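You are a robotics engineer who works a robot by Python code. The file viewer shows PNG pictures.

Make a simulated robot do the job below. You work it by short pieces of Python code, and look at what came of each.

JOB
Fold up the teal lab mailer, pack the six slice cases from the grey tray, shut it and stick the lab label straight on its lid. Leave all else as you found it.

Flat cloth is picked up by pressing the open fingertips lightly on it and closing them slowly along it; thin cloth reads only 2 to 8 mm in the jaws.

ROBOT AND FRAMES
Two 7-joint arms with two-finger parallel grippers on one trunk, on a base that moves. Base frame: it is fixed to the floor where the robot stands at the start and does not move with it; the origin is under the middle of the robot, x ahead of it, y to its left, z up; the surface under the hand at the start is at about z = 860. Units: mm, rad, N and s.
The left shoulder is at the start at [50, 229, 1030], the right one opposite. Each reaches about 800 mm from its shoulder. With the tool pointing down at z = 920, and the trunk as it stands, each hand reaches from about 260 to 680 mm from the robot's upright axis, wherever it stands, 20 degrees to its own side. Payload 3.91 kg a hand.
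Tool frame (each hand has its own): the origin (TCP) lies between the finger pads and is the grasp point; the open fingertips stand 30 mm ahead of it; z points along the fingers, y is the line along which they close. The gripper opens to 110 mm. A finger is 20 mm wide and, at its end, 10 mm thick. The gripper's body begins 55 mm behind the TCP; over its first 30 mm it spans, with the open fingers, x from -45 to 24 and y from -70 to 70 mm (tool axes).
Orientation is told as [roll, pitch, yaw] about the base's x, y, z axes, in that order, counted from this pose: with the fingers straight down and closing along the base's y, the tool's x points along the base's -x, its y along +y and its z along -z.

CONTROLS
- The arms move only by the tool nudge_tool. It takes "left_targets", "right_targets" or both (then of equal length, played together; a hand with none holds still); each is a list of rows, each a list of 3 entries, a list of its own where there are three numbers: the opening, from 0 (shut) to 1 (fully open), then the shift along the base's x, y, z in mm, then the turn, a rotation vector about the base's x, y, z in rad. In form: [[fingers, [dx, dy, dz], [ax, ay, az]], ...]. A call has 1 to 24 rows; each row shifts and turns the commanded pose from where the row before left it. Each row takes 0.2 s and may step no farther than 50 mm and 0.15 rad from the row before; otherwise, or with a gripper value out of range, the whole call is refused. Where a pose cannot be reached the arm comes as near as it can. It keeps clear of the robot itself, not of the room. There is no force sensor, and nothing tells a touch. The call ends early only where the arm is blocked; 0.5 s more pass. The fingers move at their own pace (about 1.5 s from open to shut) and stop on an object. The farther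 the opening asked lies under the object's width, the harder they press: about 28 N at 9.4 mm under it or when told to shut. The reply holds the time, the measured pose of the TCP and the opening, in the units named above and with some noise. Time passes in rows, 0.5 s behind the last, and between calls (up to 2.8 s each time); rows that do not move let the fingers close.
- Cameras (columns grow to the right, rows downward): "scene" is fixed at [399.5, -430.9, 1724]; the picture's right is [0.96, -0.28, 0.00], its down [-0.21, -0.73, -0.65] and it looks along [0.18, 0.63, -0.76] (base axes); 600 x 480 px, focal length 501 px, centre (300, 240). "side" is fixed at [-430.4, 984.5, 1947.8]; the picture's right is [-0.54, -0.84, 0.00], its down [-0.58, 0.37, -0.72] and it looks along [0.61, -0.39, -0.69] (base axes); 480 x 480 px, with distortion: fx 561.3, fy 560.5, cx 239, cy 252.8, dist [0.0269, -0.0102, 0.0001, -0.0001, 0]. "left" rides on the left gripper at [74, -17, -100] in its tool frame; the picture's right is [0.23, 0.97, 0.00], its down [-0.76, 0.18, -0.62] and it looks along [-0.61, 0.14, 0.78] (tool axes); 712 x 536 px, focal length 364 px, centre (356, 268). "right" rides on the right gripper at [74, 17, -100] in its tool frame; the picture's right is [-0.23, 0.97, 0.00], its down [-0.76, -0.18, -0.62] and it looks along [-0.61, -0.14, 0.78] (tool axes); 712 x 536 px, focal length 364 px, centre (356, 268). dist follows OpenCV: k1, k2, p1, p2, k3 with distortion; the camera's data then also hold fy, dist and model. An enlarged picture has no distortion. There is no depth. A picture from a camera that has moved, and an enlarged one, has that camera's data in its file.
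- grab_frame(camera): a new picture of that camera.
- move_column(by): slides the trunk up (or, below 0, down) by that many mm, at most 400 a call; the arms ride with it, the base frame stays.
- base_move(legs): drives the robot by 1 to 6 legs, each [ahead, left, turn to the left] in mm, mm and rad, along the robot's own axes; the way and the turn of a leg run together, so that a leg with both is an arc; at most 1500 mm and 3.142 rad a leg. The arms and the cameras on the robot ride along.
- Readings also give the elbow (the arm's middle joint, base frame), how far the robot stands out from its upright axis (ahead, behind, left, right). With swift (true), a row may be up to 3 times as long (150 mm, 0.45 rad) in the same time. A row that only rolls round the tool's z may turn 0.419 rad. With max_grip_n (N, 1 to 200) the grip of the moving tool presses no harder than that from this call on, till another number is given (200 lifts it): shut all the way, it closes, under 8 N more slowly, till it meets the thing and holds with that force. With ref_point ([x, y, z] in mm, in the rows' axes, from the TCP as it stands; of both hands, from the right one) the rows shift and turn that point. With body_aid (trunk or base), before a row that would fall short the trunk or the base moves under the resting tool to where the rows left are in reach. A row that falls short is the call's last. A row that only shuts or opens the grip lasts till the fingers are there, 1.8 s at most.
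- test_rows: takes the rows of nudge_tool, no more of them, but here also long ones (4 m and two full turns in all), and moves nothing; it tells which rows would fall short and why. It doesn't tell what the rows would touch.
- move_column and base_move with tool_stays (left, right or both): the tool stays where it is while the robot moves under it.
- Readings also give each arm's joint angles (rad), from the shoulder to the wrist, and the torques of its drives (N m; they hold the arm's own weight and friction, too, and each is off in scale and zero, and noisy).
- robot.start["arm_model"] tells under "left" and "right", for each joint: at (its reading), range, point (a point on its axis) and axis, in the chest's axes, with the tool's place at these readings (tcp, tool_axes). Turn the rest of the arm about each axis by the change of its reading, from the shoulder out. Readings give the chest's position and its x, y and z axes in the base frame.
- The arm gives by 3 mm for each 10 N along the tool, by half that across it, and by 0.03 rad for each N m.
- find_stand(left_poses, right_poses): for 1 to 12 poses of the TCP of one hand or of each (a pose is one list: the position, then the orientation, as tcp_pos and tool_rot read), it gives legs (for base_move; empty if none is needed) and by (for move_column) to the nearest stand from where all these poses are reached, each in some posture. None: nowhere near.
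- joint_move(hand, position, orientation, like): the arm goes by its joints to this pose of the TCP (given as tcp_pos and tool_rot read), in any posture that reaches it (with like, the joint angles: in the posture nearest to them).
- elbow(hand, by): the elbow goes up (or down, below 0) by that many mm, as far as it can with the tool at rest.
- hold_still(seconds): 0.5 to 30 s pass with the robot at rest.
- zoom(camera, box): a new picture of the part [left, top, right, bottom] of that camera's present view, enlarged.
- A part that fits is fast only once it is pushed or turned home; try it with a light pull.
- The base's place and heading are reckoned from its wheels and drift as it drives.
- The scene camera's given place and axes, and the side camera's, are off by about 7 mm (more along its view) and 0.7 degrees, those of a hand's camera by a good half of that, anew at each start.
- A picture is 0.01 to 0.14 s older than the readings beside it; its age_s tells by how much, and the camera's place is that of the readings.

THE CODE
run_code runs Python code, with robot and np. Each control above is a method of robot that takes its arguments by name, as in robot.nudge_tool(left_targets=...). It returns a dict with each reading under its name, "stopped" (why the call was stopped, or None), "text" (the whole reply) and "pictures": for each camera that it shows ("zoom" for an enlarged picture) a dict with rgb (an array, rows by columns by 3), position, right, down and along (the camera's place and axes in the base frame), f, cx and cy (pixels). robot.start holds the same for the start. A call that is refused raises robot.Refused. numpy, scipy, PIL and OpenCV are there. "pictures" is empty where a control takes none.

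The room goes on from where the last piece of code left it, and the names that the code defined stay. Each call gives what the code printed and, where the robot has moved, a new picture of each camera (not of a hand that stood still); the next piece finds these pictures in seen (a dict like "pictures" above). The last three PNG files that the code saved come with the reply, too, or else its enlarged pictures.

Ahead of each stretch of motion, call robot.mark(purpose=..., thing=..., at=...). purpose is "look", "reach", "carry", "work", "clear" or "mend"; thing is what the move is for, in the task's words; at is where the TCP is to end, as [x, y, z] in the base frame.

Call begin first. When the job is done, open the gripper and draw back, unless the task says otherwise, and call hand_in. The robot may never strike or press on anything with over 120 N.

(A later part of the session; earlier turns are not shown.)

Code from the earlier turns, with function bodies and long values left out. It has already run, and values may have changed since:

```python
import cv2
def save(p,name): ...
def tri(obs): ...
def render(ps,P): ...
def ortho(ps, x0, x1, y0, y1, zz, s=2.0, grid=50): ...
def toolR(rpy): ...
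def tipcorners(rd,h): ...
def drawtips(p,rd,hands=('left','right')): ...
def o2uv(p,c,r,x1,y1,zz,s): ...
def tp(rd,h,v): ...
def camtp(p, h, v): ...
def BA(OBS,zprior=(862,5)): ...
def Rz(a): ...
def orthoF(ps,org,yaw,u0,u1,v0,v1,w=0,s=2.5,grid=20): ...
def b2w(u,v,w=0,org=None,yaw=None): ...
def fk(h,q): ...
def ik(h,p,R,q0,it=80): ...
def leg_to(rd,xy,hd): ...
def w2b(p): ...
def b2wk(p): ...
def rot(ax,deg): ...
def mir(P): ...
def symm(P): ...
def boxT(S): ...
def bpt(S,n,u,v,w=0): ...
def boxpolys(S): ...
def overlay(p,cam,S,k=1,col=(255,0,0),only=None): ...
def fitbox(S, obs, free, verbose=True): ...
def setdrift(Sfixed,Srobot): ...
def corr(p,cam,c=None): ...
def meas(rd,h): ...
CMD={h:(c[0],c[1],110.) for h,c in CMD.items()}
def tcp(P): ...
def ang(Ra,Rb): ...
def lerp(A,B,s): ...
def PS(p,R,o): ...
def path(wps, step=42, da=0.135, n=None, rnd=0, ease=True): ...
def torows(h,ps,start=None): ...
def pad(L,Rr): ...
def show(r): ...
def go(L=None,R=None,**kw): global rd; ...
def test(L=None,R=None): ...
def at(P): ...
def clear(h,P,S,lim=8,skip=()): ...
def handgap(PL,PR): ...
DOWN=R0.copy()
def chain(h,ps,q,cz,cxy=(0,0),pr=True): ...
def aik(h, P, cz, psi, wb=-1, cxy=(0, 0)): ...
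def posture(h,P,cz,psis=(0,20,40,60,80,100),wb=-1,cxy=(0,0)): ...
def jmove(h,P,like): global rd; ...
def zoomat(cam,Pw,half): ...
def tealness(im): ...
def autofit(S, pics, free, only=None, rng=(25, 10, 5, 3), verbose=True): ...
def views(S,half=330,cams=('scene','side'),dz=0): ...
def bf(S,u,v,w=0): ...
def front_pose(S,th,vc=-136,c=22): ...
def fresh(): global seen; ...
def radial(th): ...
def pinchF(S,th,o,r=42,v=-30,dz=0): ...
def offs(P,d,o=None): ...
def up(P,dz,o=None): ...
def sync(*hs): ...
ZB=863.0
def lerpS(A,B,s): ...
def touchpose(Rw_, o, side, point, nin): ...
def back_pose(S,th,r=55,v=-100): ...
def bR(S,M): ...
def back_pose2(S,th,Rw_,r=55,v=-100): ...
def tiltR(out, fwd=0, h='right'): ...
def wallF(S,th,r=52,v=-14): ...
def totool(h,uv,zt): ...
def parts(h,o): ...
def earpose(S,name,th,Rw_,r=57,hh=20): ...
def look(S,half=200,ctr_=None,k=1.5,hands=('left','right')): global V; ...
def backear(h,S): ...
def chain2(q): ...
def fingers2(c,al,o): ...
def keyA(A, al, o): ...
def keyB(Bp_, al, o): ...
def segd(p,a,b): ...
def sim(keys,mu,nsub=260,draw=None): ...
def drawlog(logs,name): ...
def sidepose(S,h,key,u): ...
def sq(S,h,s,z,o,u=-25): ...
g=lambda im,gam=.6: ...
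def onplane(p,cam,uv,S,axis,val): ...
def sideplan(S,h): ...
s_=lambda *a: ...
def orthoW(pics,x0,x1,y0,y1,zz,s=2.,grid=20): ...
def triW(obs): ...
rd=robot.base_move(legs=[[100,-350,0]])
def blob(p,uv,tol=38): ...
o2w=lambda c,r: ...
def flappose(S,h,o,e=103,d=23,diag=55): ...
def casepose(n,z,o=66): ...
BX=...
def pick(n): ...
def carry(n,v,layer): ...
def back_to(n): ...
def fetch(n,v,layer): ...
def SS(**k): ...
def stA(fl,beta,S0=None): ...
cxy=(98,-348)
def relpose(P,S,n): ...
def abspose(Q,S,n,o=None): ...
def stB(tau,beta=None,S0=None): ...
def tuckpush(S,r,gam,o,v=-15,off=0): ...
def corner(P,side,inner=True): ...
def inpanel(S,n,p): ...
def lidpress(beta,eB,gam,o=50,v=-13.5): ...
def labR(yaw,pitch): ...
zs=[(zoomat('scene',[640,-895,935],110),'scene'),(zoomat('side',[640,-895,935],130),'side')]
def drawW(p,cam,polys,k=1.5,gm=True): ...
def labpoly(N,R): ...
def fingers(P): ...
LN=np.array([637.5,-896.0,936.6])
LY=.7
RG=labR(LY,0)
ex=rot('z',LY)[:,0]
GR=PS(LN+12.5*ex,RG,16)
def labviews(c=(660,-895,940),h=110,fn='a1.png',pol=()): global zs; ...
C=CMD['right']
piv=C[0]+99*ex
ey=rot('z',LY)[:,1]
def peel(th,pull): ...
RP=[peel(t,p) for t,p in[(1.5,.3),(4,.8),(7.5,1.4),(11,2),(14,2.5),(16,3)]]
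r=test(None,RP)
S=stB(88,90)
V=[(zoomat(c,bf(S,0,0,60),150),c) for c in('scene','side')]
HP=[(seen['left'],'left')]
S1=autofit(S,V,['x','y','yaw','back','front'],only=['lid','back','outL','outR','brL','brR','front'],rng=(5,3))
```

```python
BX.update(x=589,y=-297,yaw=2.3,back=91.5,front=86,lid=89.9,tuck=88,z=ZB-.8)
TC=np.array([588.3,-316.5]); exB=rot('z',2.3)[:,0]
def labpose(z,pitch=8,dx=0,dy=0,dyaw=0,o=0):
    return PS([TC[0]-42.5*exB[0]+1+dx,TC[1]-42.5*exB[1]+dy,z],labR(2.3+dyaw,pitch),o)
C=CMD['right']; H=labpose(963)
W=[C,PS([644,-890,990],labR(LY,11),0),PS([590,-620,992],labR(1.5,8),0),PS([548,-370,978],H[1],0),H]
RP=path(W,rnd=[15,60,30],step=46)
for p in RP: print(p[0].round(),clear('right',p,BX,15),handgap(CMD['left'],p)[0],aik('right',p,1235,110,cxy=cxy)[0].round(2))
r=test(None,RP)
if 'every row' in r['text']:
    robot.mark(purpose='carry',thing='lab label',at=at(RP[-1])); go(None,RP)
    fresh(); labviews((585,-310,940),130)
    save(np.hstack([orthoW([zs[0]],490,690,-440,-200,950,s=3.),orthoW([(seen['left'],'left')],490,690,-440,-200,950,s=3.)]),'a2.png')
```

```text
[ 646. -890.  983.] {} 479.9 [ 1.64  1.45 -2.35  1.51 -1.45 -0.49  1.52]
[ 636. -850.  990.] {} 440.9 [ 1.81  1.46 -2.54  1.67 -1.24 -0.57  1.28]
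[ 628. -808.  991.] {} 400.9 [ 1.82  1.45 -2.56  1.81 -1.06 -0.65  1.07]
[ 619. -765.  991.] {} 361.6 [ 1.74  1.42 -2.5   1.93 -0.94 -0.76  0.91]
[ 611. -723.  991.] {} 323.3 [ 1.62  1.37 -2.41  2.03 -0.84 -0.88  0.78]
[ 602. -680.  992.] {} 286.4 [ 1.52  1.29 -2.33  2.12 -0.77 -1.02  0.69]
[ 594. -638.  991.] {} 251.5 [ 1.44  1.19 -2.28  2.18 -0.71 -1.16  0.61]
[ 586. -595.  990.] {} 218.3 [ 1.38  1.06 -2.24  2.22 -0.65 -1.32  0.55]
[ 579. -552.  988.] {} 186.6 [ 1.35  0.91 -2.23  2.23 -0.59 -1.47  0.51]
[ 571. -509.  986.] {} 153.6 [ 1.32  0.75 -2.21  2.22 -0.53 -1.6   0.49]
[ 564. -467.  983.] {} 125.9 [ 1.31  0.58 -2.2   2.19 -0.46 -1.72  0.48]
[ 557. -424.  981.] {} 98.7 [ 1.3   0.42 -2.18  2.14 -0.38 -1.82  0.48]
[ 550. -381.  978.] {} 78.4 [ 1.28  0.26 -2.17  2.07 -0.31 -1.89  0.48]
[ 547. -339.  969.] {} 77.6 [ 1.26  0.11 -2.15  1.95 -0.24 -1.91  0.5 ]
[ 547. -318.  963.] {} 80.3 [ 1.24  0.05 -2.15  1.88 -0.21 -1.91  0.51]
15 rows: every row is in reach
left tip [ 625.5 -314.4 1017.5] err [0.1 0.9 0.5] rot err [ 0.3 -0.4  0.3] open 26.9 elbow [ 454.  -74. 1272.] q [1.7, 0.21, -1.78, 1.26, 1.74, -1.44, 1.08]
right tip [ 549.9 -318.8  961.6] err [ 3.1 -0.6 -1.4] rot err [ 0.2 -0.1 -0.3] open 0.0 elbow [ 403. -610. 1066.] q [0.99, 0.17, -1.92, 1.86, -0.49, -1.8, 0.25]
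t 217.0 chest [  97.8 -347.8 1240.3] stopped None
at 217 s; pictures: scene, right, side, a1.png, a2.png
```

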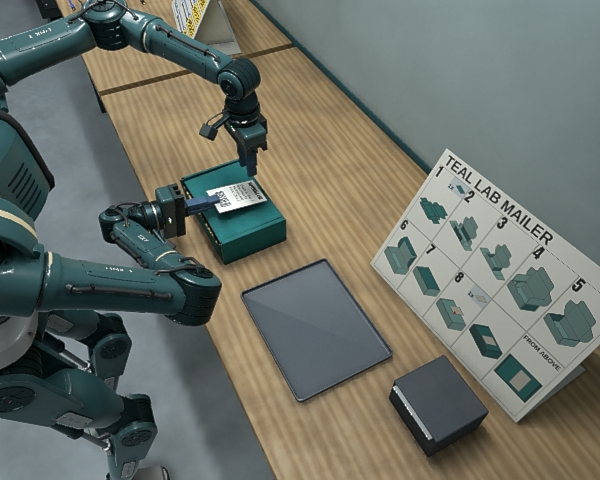

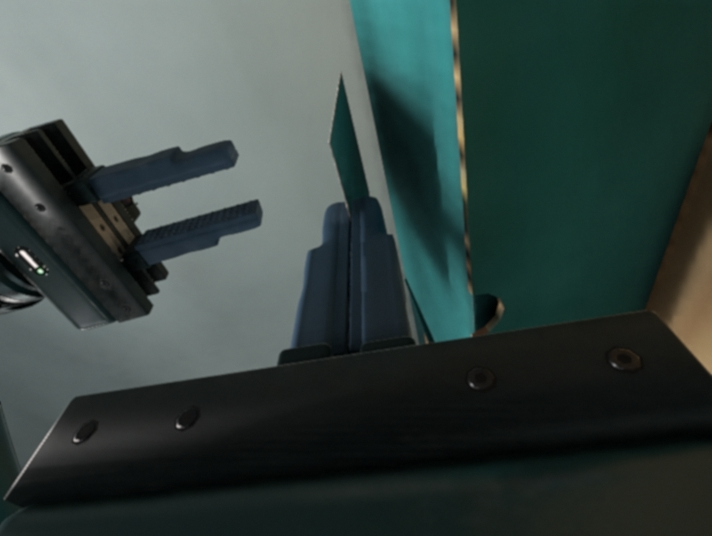

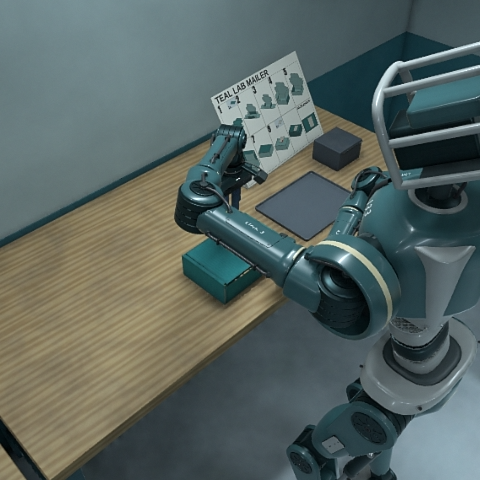

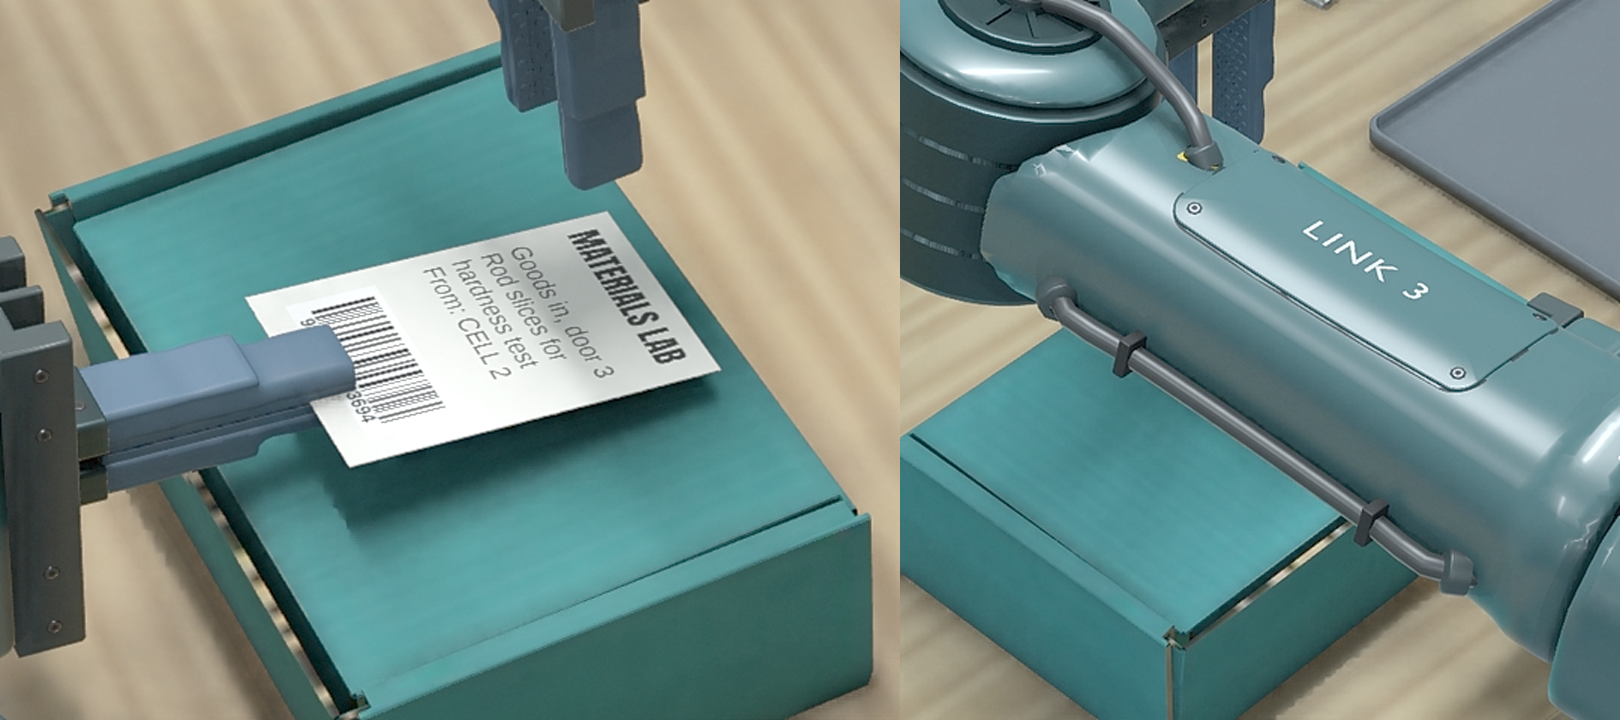

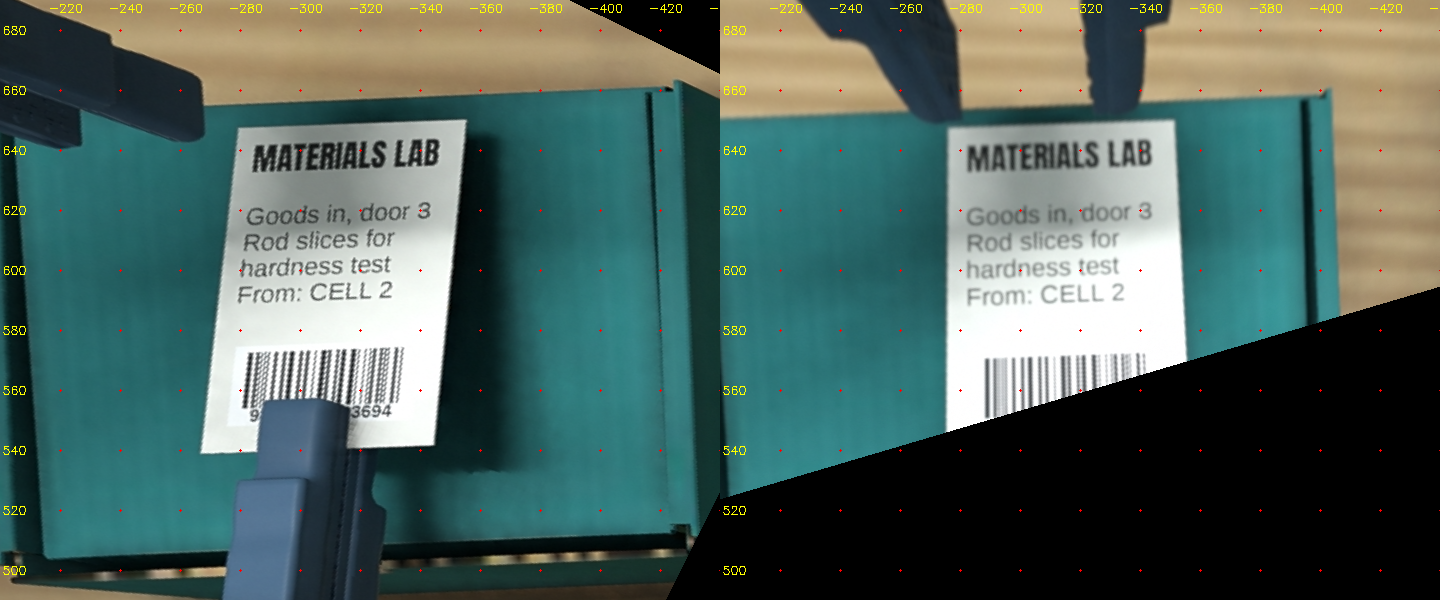

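```python
sync('right','left')
D=labpose(948.8,dx=-1.5,dy=1,dyaw=.1)
RP=[lerp(CMD['right'],PS([*D[0][:2],958],D[1],0),1),PS([*D[0][:2],952.5],D[1],0),PS([*D[0][:2],949.8],D[1],0),D]
def lp(s,z,o=26,v=0): # s: mm along the label from its centre
    eyB=rot('z',2.3)[:,1]; return PS([TC[0]+s*exB[0]+v*eyB[0],TC[1]+s*exB[1]+v*eyB[1],z],rot('z',2.3)@DOWN,o)
LP=[lerp(CMD['left'],lp(46,950),.2),lerp(CMD['left'],lp(46,950),.6),lp(46,955),lp(46,944),lp(46,938),lp(46,935)]
print(handgap(LP[-1],D),clear('right',D,BX,8))
robot.mark(purpose='carry',thing='lab label',at=at(D)); go(LP,RP)
fresh(); labviews((585,-310,940),130)
save(np.hstack([orthoW([zs[0]],490,690,-440,-200,935.5,s=3.),orthoW([(seen['left'],'left')],490,690,-440,-200,935.5,s=3.)]),'a2.png')
save(g(robot.zoom(camera='right',box=[270,30,470,270])['pictures']['zoom']['rgb']),'a3.png')
```

```text
(76.6, 'fing+', 'tip-') {'front:fing+': 4.7, 'lid:fing+': 6.8, 'tuck:fing+': 7.3}
left tip [ 635.1 -313.7  936.7] err [0.9 1.  1.7] rot err [-0.1  0.4 -0.2] open 26.8 elbow [ 460.  -86. 1231.] q [1.56, 0.16, -1.85, 1.15, 1.68, -1.31, 1.0]
right tip [ 542.8 -317.   949.8] err [-2.5  0.2  1. ] rot err [-0.2  0.3  0.4] open 0.0 elbow [ 401. -611. 1064.] q [0.98, 0.16, -1.94, 1.84, -0.5, -1.79, 0.26]
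t 218.7 chest [  97.1 -348.  1240.7] stopped None
at 219 s; pictures: scene, right, left, side, a1.png, a2.png, a3.png
```

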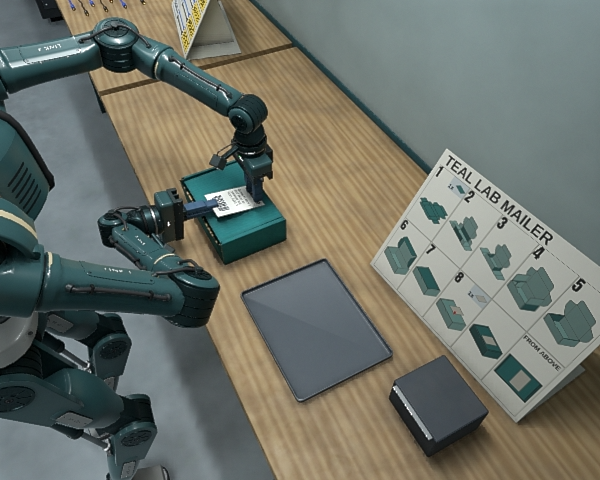

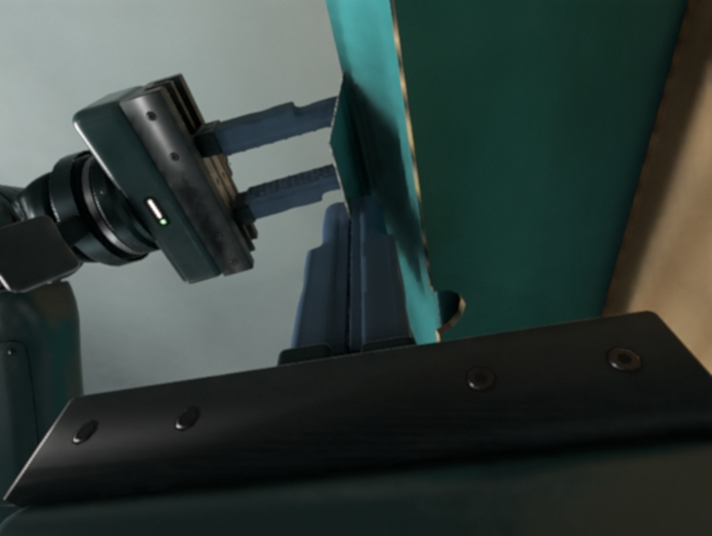

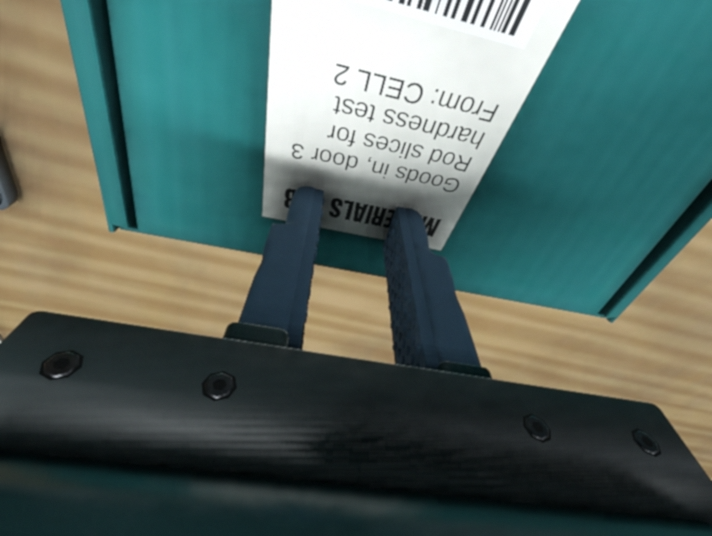

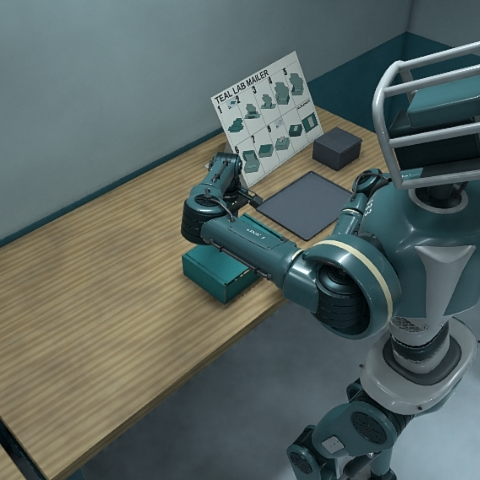

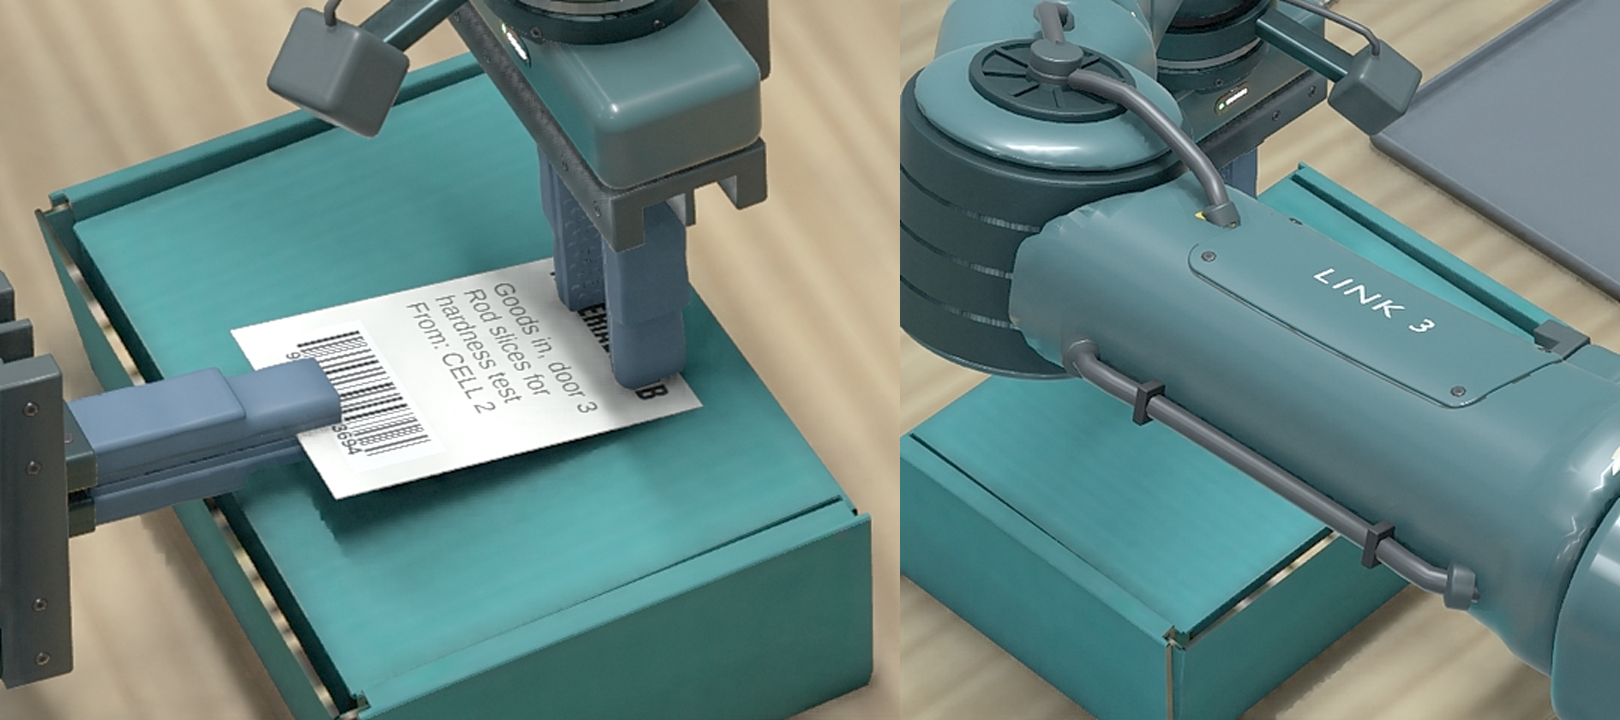

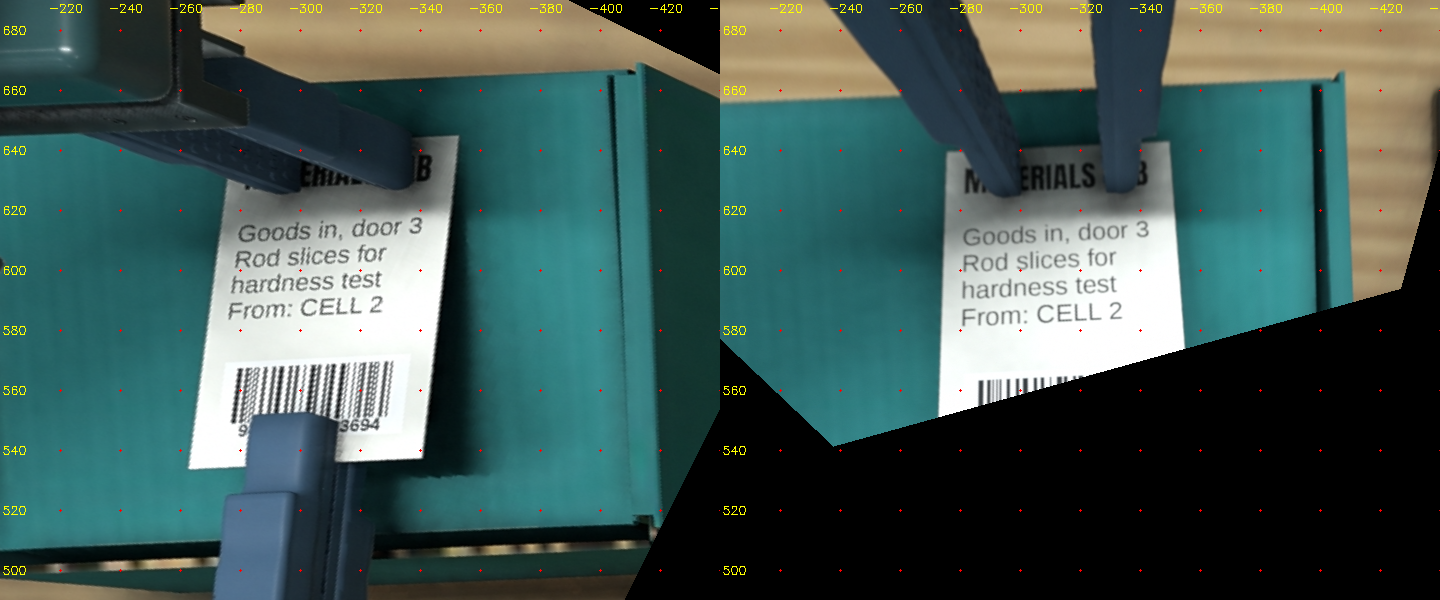

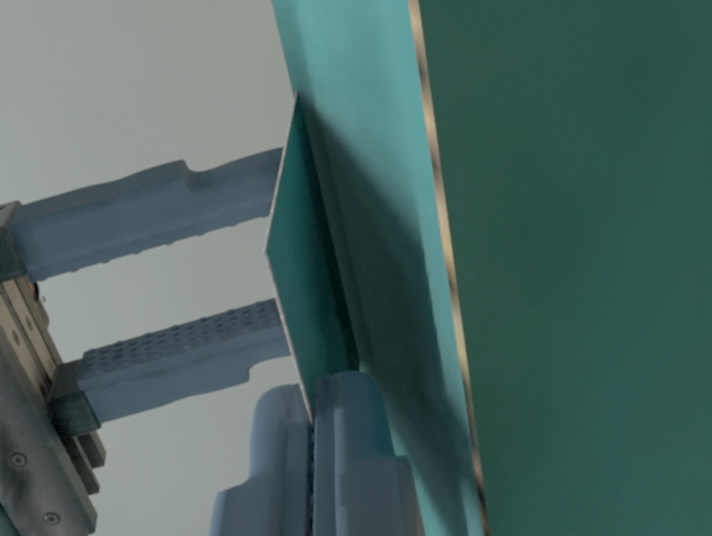

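```python
C=CMD['right']; O=PS(C[0]+[0,0,2],C[1],8)
RP=[C,O,O,offs(O,[0,0,-8]),offs(O,[0,0,-22]),PS(offs(O,[0,0,-45])[0]+[0,0,4],O[1],14),PS(offs(O,[0,0,-62])[0]+[0,-4,10],O[1],20)]
LP=[lp(46,933.5),lp(46,933.3),lp(46,933),lp(46,932.5),lp(46,931.5),lp(46,931),lp(46,931)]
r=test(LP,RP)
if 'every row' in r['text']:
    robot.mark(purpose='clear',thing='lab label',at=at(RP[-1])); go(LP,RP)
    fresh(); labviews((585,-310,940),130)
    save(np.hstack([orthoW([zs[0]],490,690,-440,-200,934,s=3.),orthoW([(seen['left'],'left')],490,690,-440,-200,934,s=3.)]),'a2.png')
```

```text
7 rows: every row is in reach
left tip [ 635.5 -313.9  933.1] err [1.3 0.8 2.1] rot err [ 0.1  0.1 -0.2] open 26.9 elbow [ 459.  -86. 1228.] q [1.56, 0.16, -1.85, 1.15, 1.68, -1.31, 1.01]
right tip [ 483.  -324.2  970.8] err [-1.  -0.5  1.4] rot err [-0.2 -0.2  0.4] open 20.3 elbow [ 371. -617. 1026.] q [0.82, 0.19, -1.89, 2.02, -0.7, -1.92, 0.08]
t 220.6 chest [  96.8 -347.5 1239.5] stopped None
at 221 s; pictures: scene, right, left, side, a1.png, a2.png
```

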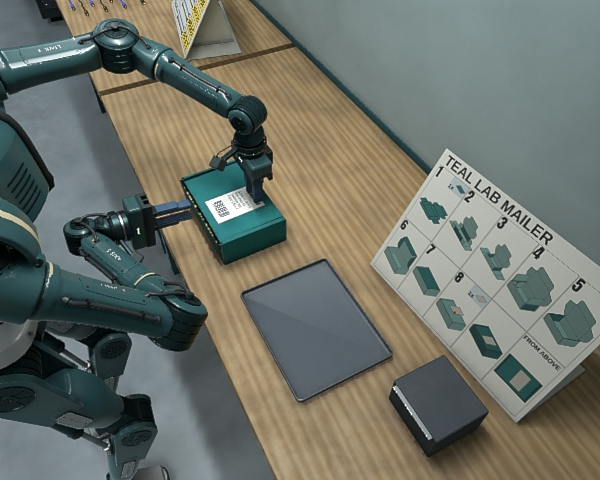

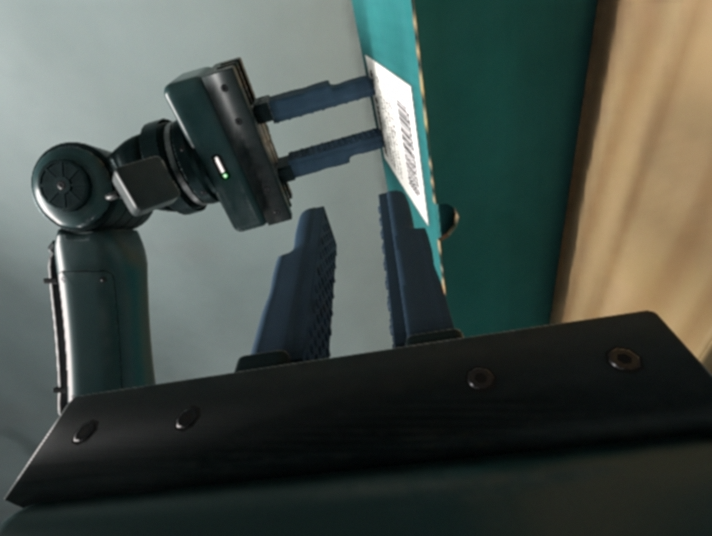

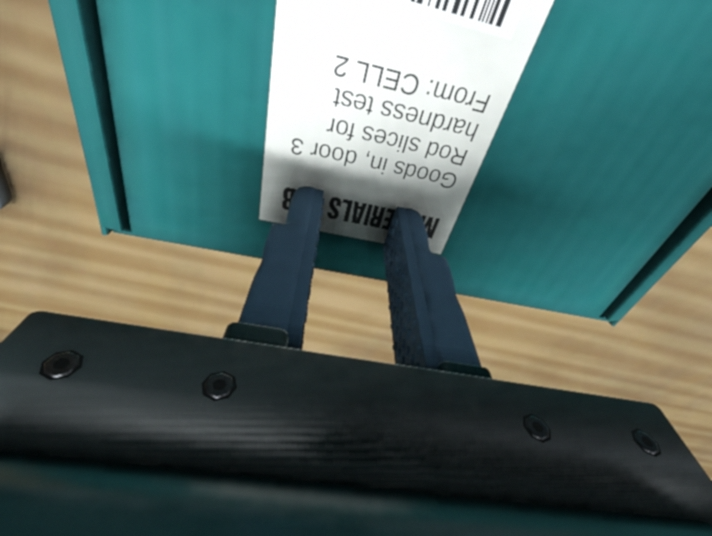

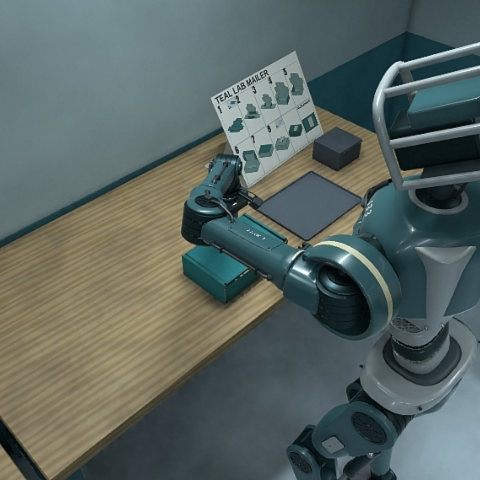

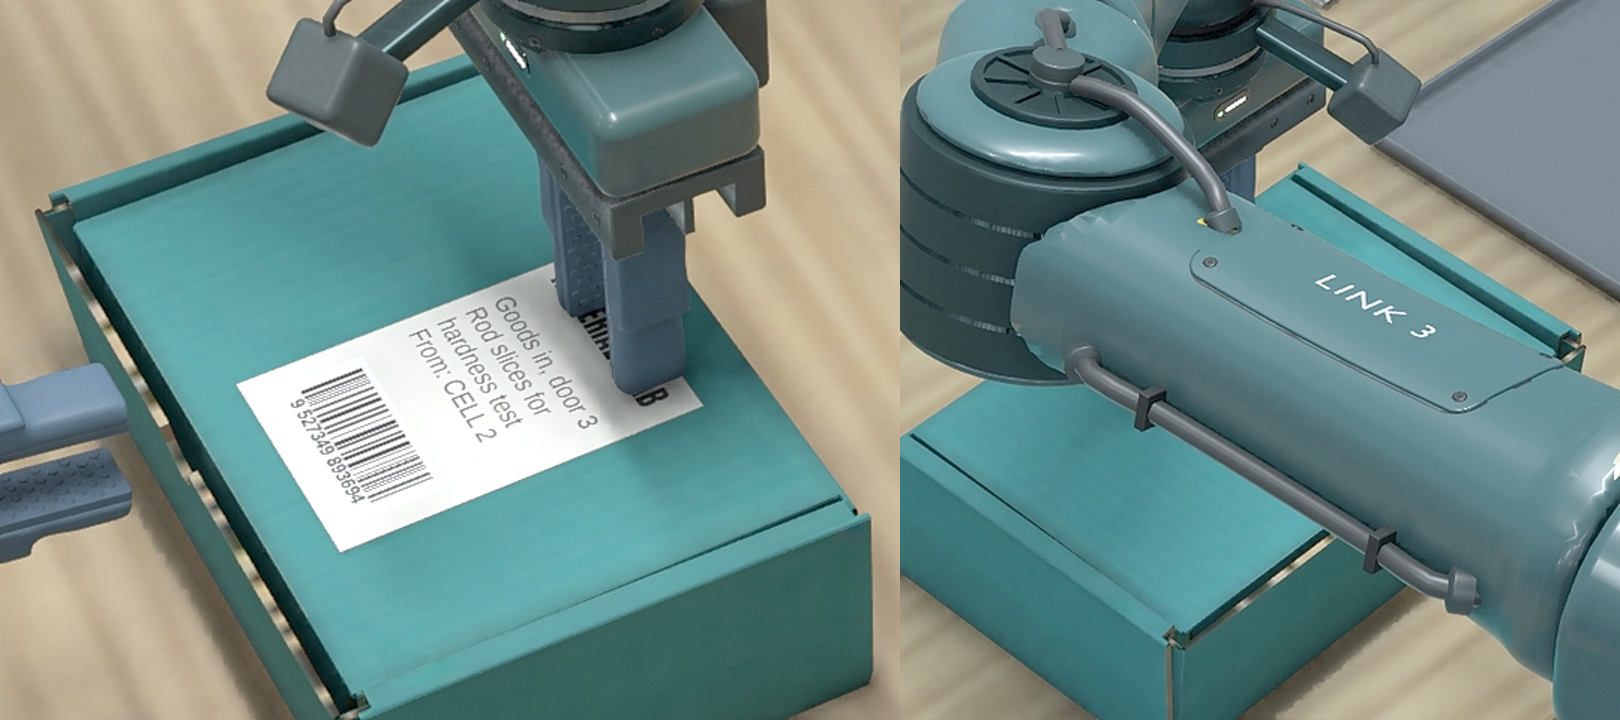

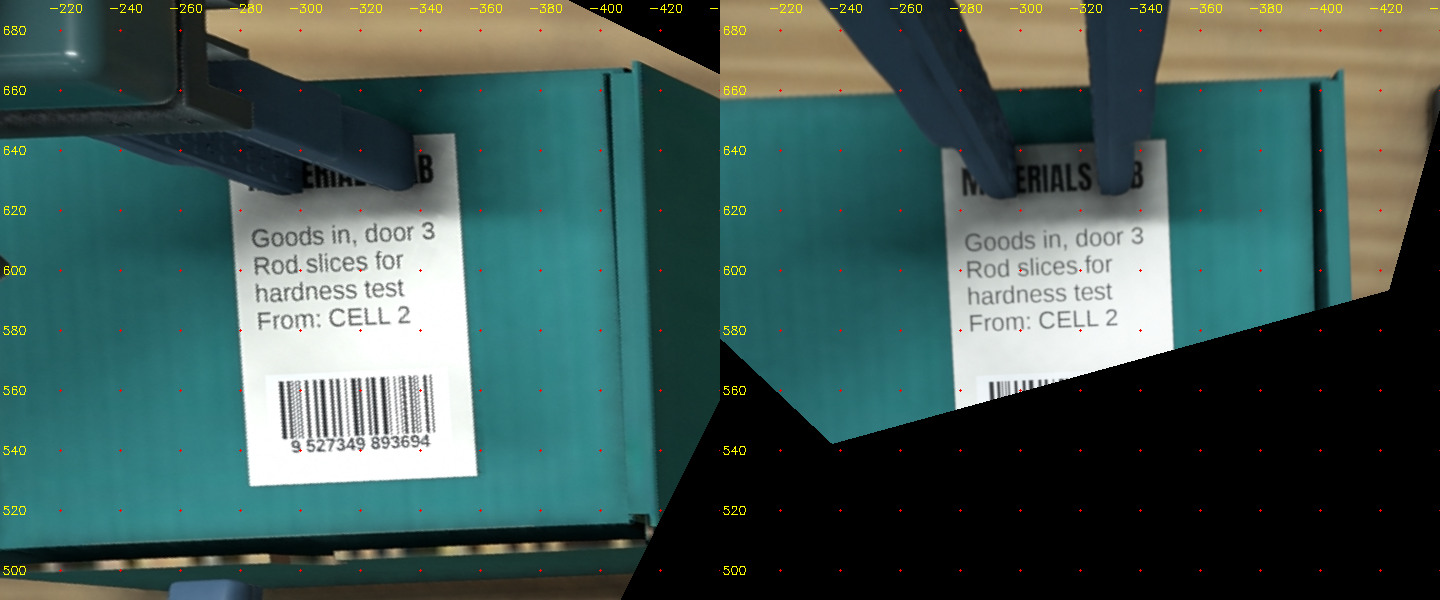

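```python
zsurf=lambda s: 932+s*0.03
LP=[lp(46,zsurf(46)-5,26),lp(46,zsurf(46)-5,40),lp(46,zsurf(46)-5,52),lp(46,zsurf(46)-5,52)]
prev=46
for s in(15,-15,-45):
    zp=zsurf(s)-5
    LP+=[lp(prev-2,zsurf(prev)+5,52),lp((prev+s)/2+5,zsurf(s)+8,28),lp(s+4,zsurf(s)+8,8),lp(s,zsurf(s)+5,6),lp(s,zp+2,6),lp(s,zp,6),lp(s,zp,22),lp(s,zp,38),lp(s,zp,52),lp(s,zp,52)]
    prev=s
print(min(handgap(l,CMD['right'])[0] for l in LP[-8:]))
r=test(LP,None)
if 'every row' in r['text']:
    robot.mark(purpose='work',thing='lab label',at=at(LP[-1]))
    go(LP[:14],None); print(rd['left_joint torques']); go(LP[14:],None); print(rd['left_joint torques'])
    fresh(); labviews((585,-310,940),130)
    save(np.hstack([orthoW([zs[0]],490,690,-440,-200,932.5,s=3.),orthoW([(seen['left'],'left')],490,690,-440,-200,932.5,s=3.)]),'a2.png')
```

```text
39.1
34 rows: every row is in reach
left tip [ 604.4 -318.1  932.3] err [ 1.2 -2.2  4.9] rot err [ 0.1 -0.3 -0.1] open 51.8 elbow [ 455.  -71. 1232.] q [1.56, 0.22, -1.85, 1.32, 1.63, -1.3, 1.13]
right tip [ 483.  -324.4  970.8] err [-1.  -0.7  1.4] rot err [-0.2 -0.2  0.4] open 20.3 elbow [ 371. -617. 1026.] q [0.82, 0.19, -1.9, 2.02, -0.7, -1.92, 0.08]
t 224.6 chest [  96.7 -348.  1239.5] stopped None
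[13.53, 1.42, 0.72, -0.03, -0.09, -0.73, 0.09]
left tip [ 544.3 -318.3  930.2] err [ 0.9 -0.   4.6] rot err [ 0.2 -0.1 -0. ] open 50.2 elbow [ 449.  -48. 1237.] q [1.58, 0.29, -1.87, 1.6, 1.58, -1.28, 1.34]
right tip [ 483.1 -324.2  970.7] err [-0.9 -0.4  1.3] rot err [-0.2 -0.2  0.4] open 20.3 elbow [ 374. -616. 1025.] q [0.82, 0.19, -1.89, 2.02, -0.7, -1.92, 0.08]
t 229.9 chest [  96.8 -347.7 1239. ] stopped None
[13.05, 0.97, 1.78, 0.23, -0.11, -0.01, 0.03]
at 230 s; pictures: scene, left, side, a1.png, a2.png
```

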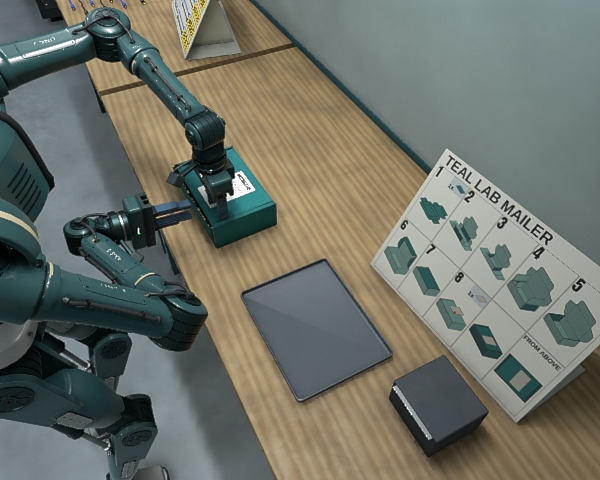

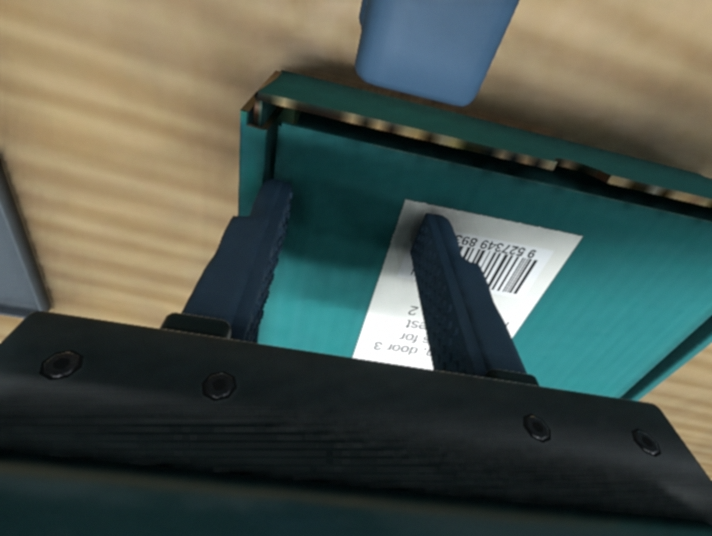

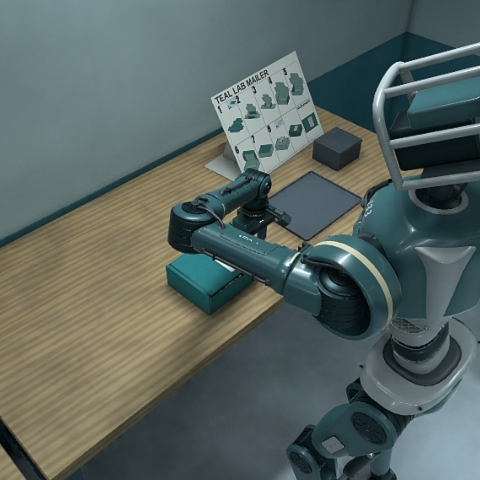

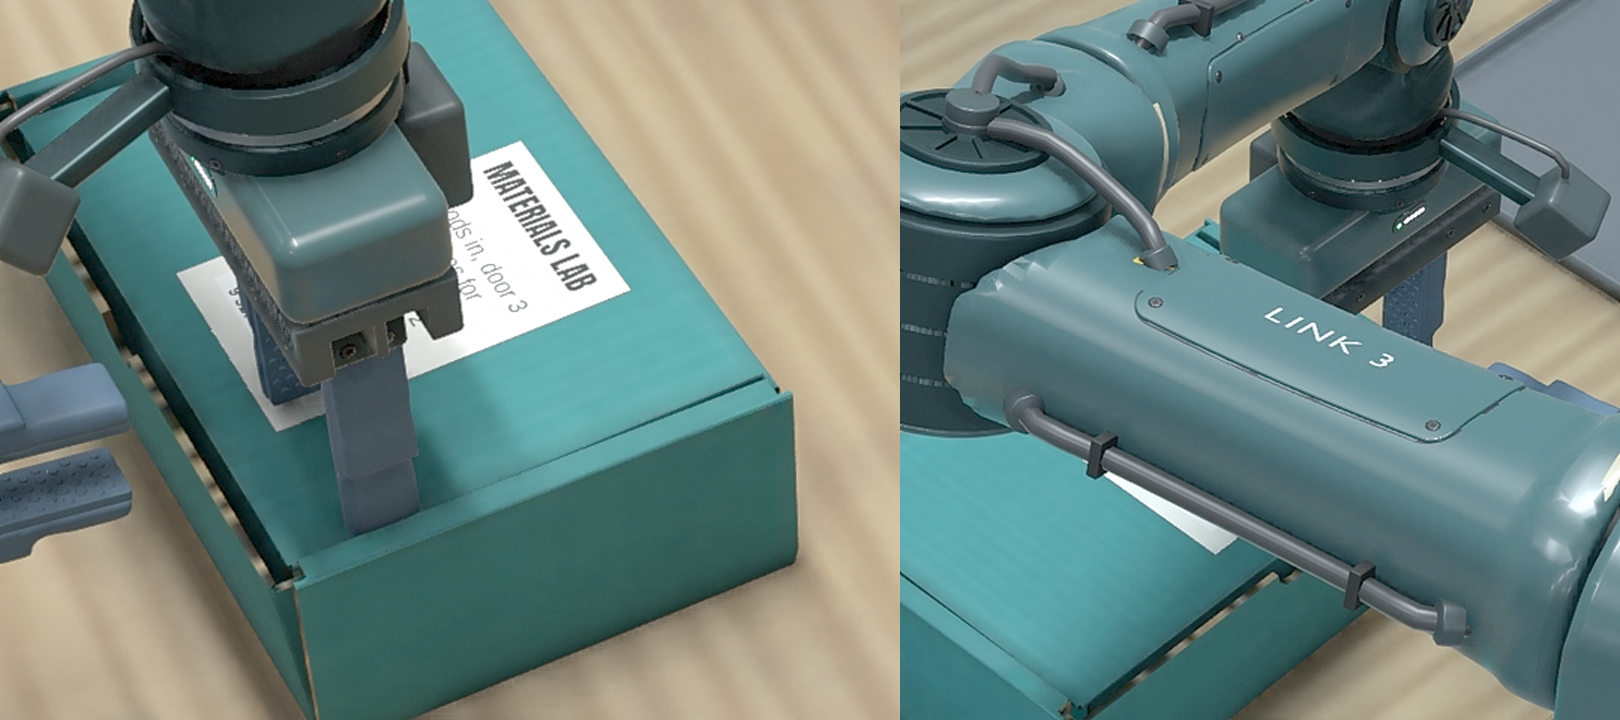

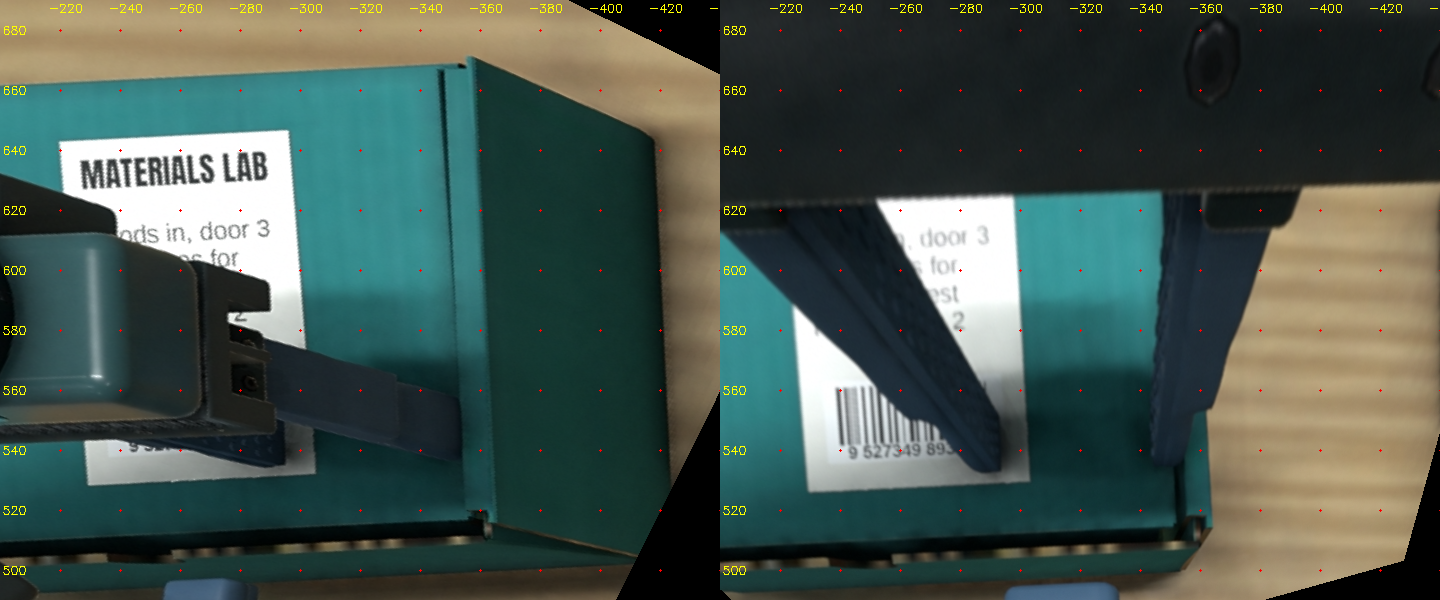

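```python
C=CMD['left']
TC=np.array([587.5,-262.3])
LP=[up(C,4,47),up(C,11,44),PS(lerp(C,lp(-45,0,16,16),.5)[0]*[1,1,0]+[0,0,943],C[1],26)]
for i,s in enumerate((-45,-15,15)):
    zp=zsurf(s)-5
    LP+=[lp(s,zsurf(s)+7,16,16),lp(s,zp+3,16,16),lp(s,zp,16,16),lp(s,zp,16,16),lp(s+1,zsurf(s)+5,16,16)]
LP=LP[:-1]
print(min(handgap(l,CMD['right'])[0] for l in LP[:8]))
r=test(LP,None)
if 'every row' in r['text']:
    robot.mark(purpose='work',thing='lab label',at=at(LP[-1])); go(LP,None)
    fresh(); labviews((585,-260,940),140)
```

```text
40.8
17 rows: every row is in reach
left tip [ 602.5 -245.5  932. ] err [0.6 0.2 4.6] rot err [ 0.1  0.1 -0. ] open 15.8 elbow [ 441.  -10. 1237.] q [1.6, 0.42, -1.88, 1.46, 1.63, -1.28, 1.06]
right tip [ 482.5 -325.1  970.4] err [-1.5 -1.3  1. ] rot err [-0.2 -0.2  0.4] open 20.3 elbow [ 369. -614. 1022.] q [0.82, 0.19, -1.89, 2.03, -0.7, -1.92, 0.07]
t 233.5 chest [  97.3 -346.9 1234.8] stopped None
at 233 s; pictures: scene, left, side, a1.png
```

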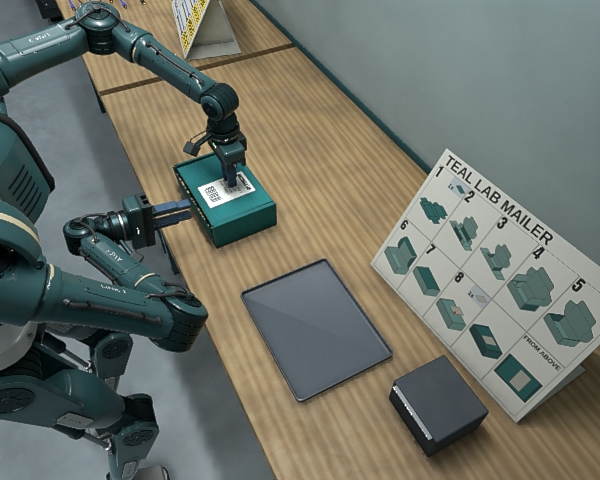

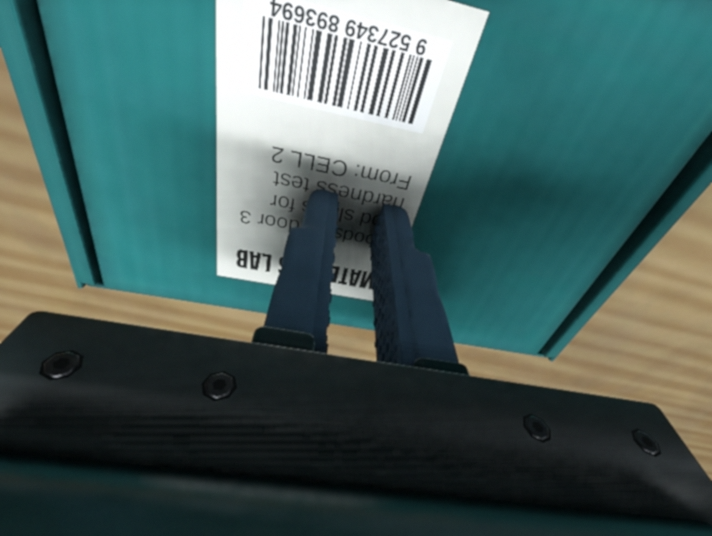

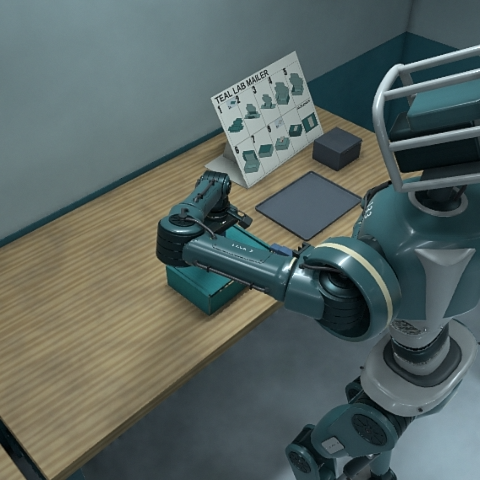

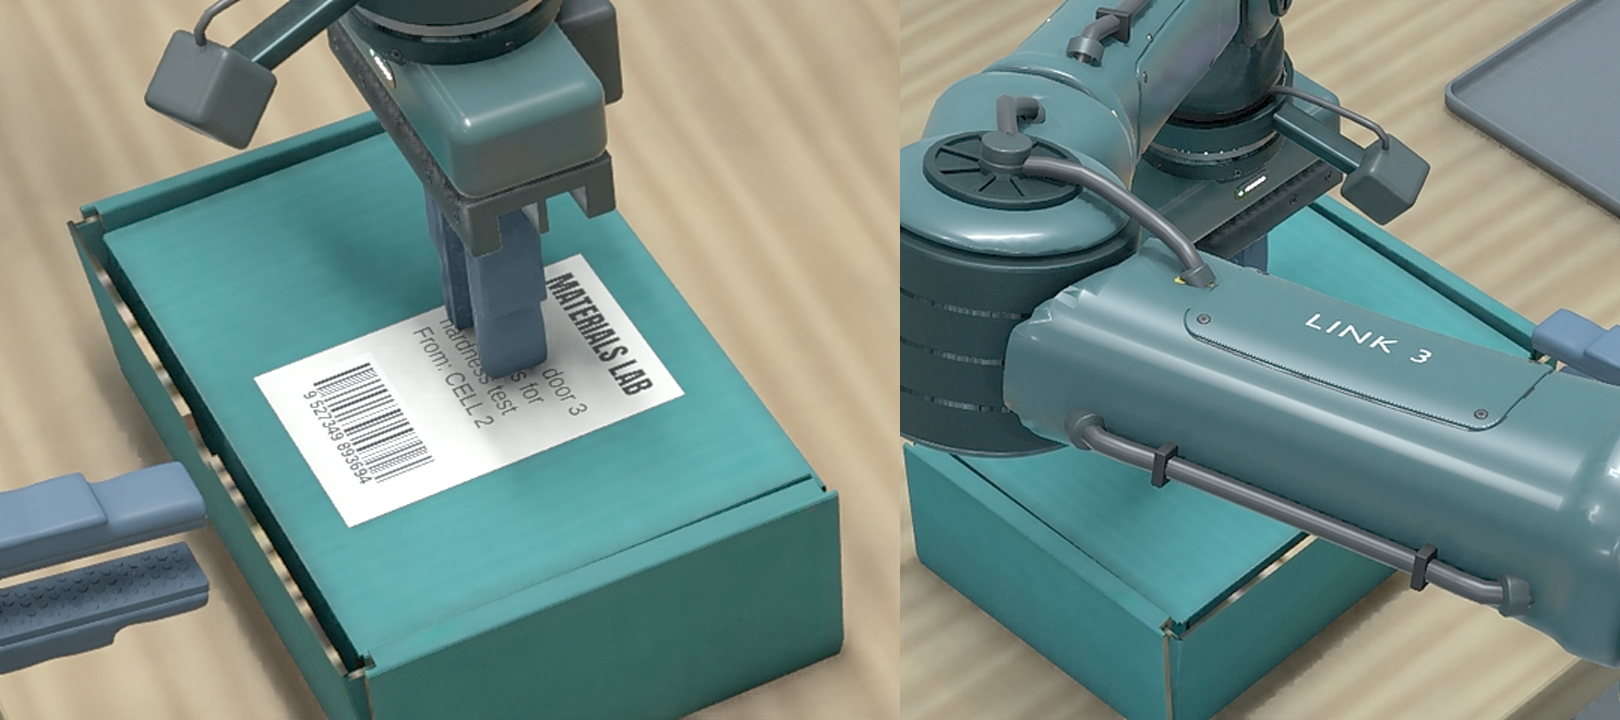

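```python
CL=CMD['left']; CR=CMD['right']
LP=path([CL,up(CL,45,20),PS([570,-60,1070],CL[1],80)],rnd=[25],n=8)
RP=path([CR,PS([485,-400,1000],CR[1],45),PS([550,-560,1030],CR[1],80)],rnd=[35],n=8)
Sx=dict(BX); Sx.update(y=-242)
print([clear('right',p,Sx,25) for p in RP])
r=test(LP,RP)
if 'every row' in r['text']:
    robot.mark(purpose='clear',thing='mailer',at=at(LP[-1])); go(LP,RP)
    fresh(); labviews((588,-243,915),165)
    save(orthoW([zs[0]],490,690,-390,-100,932.5,s=3.),'a2.png')
```

```text
[{}, {}, {}, {}, {}, {}, {}, {}]
8 rows: every row is in reach
left tip [ 570.   -58.7 1067. ] err [-0.   1.3 -3. ] rot err [-0.   0.3 -0.2] open 79.6 elbow [ 332.  124. 1289.] q [1.85, 0.96, -1.79, 1.71, 1.74, -1.56, 0.76]
right tip [ 550.2 -561.8 1031.2] err [ 0.2 -1.8  1.2] rot err [-0.3  0.2  0.5] open 80.3 elbow [ 255. -854. 1144.] q [0.84, 1.16, -1.61, 2.42, -0.65, -1.28, 0.19]
t 235.4 chest [  97.9 -348.6 1238.6] stopped None
at 235 s; pictures: scene, right, left, side, a1.png, a2.png
```

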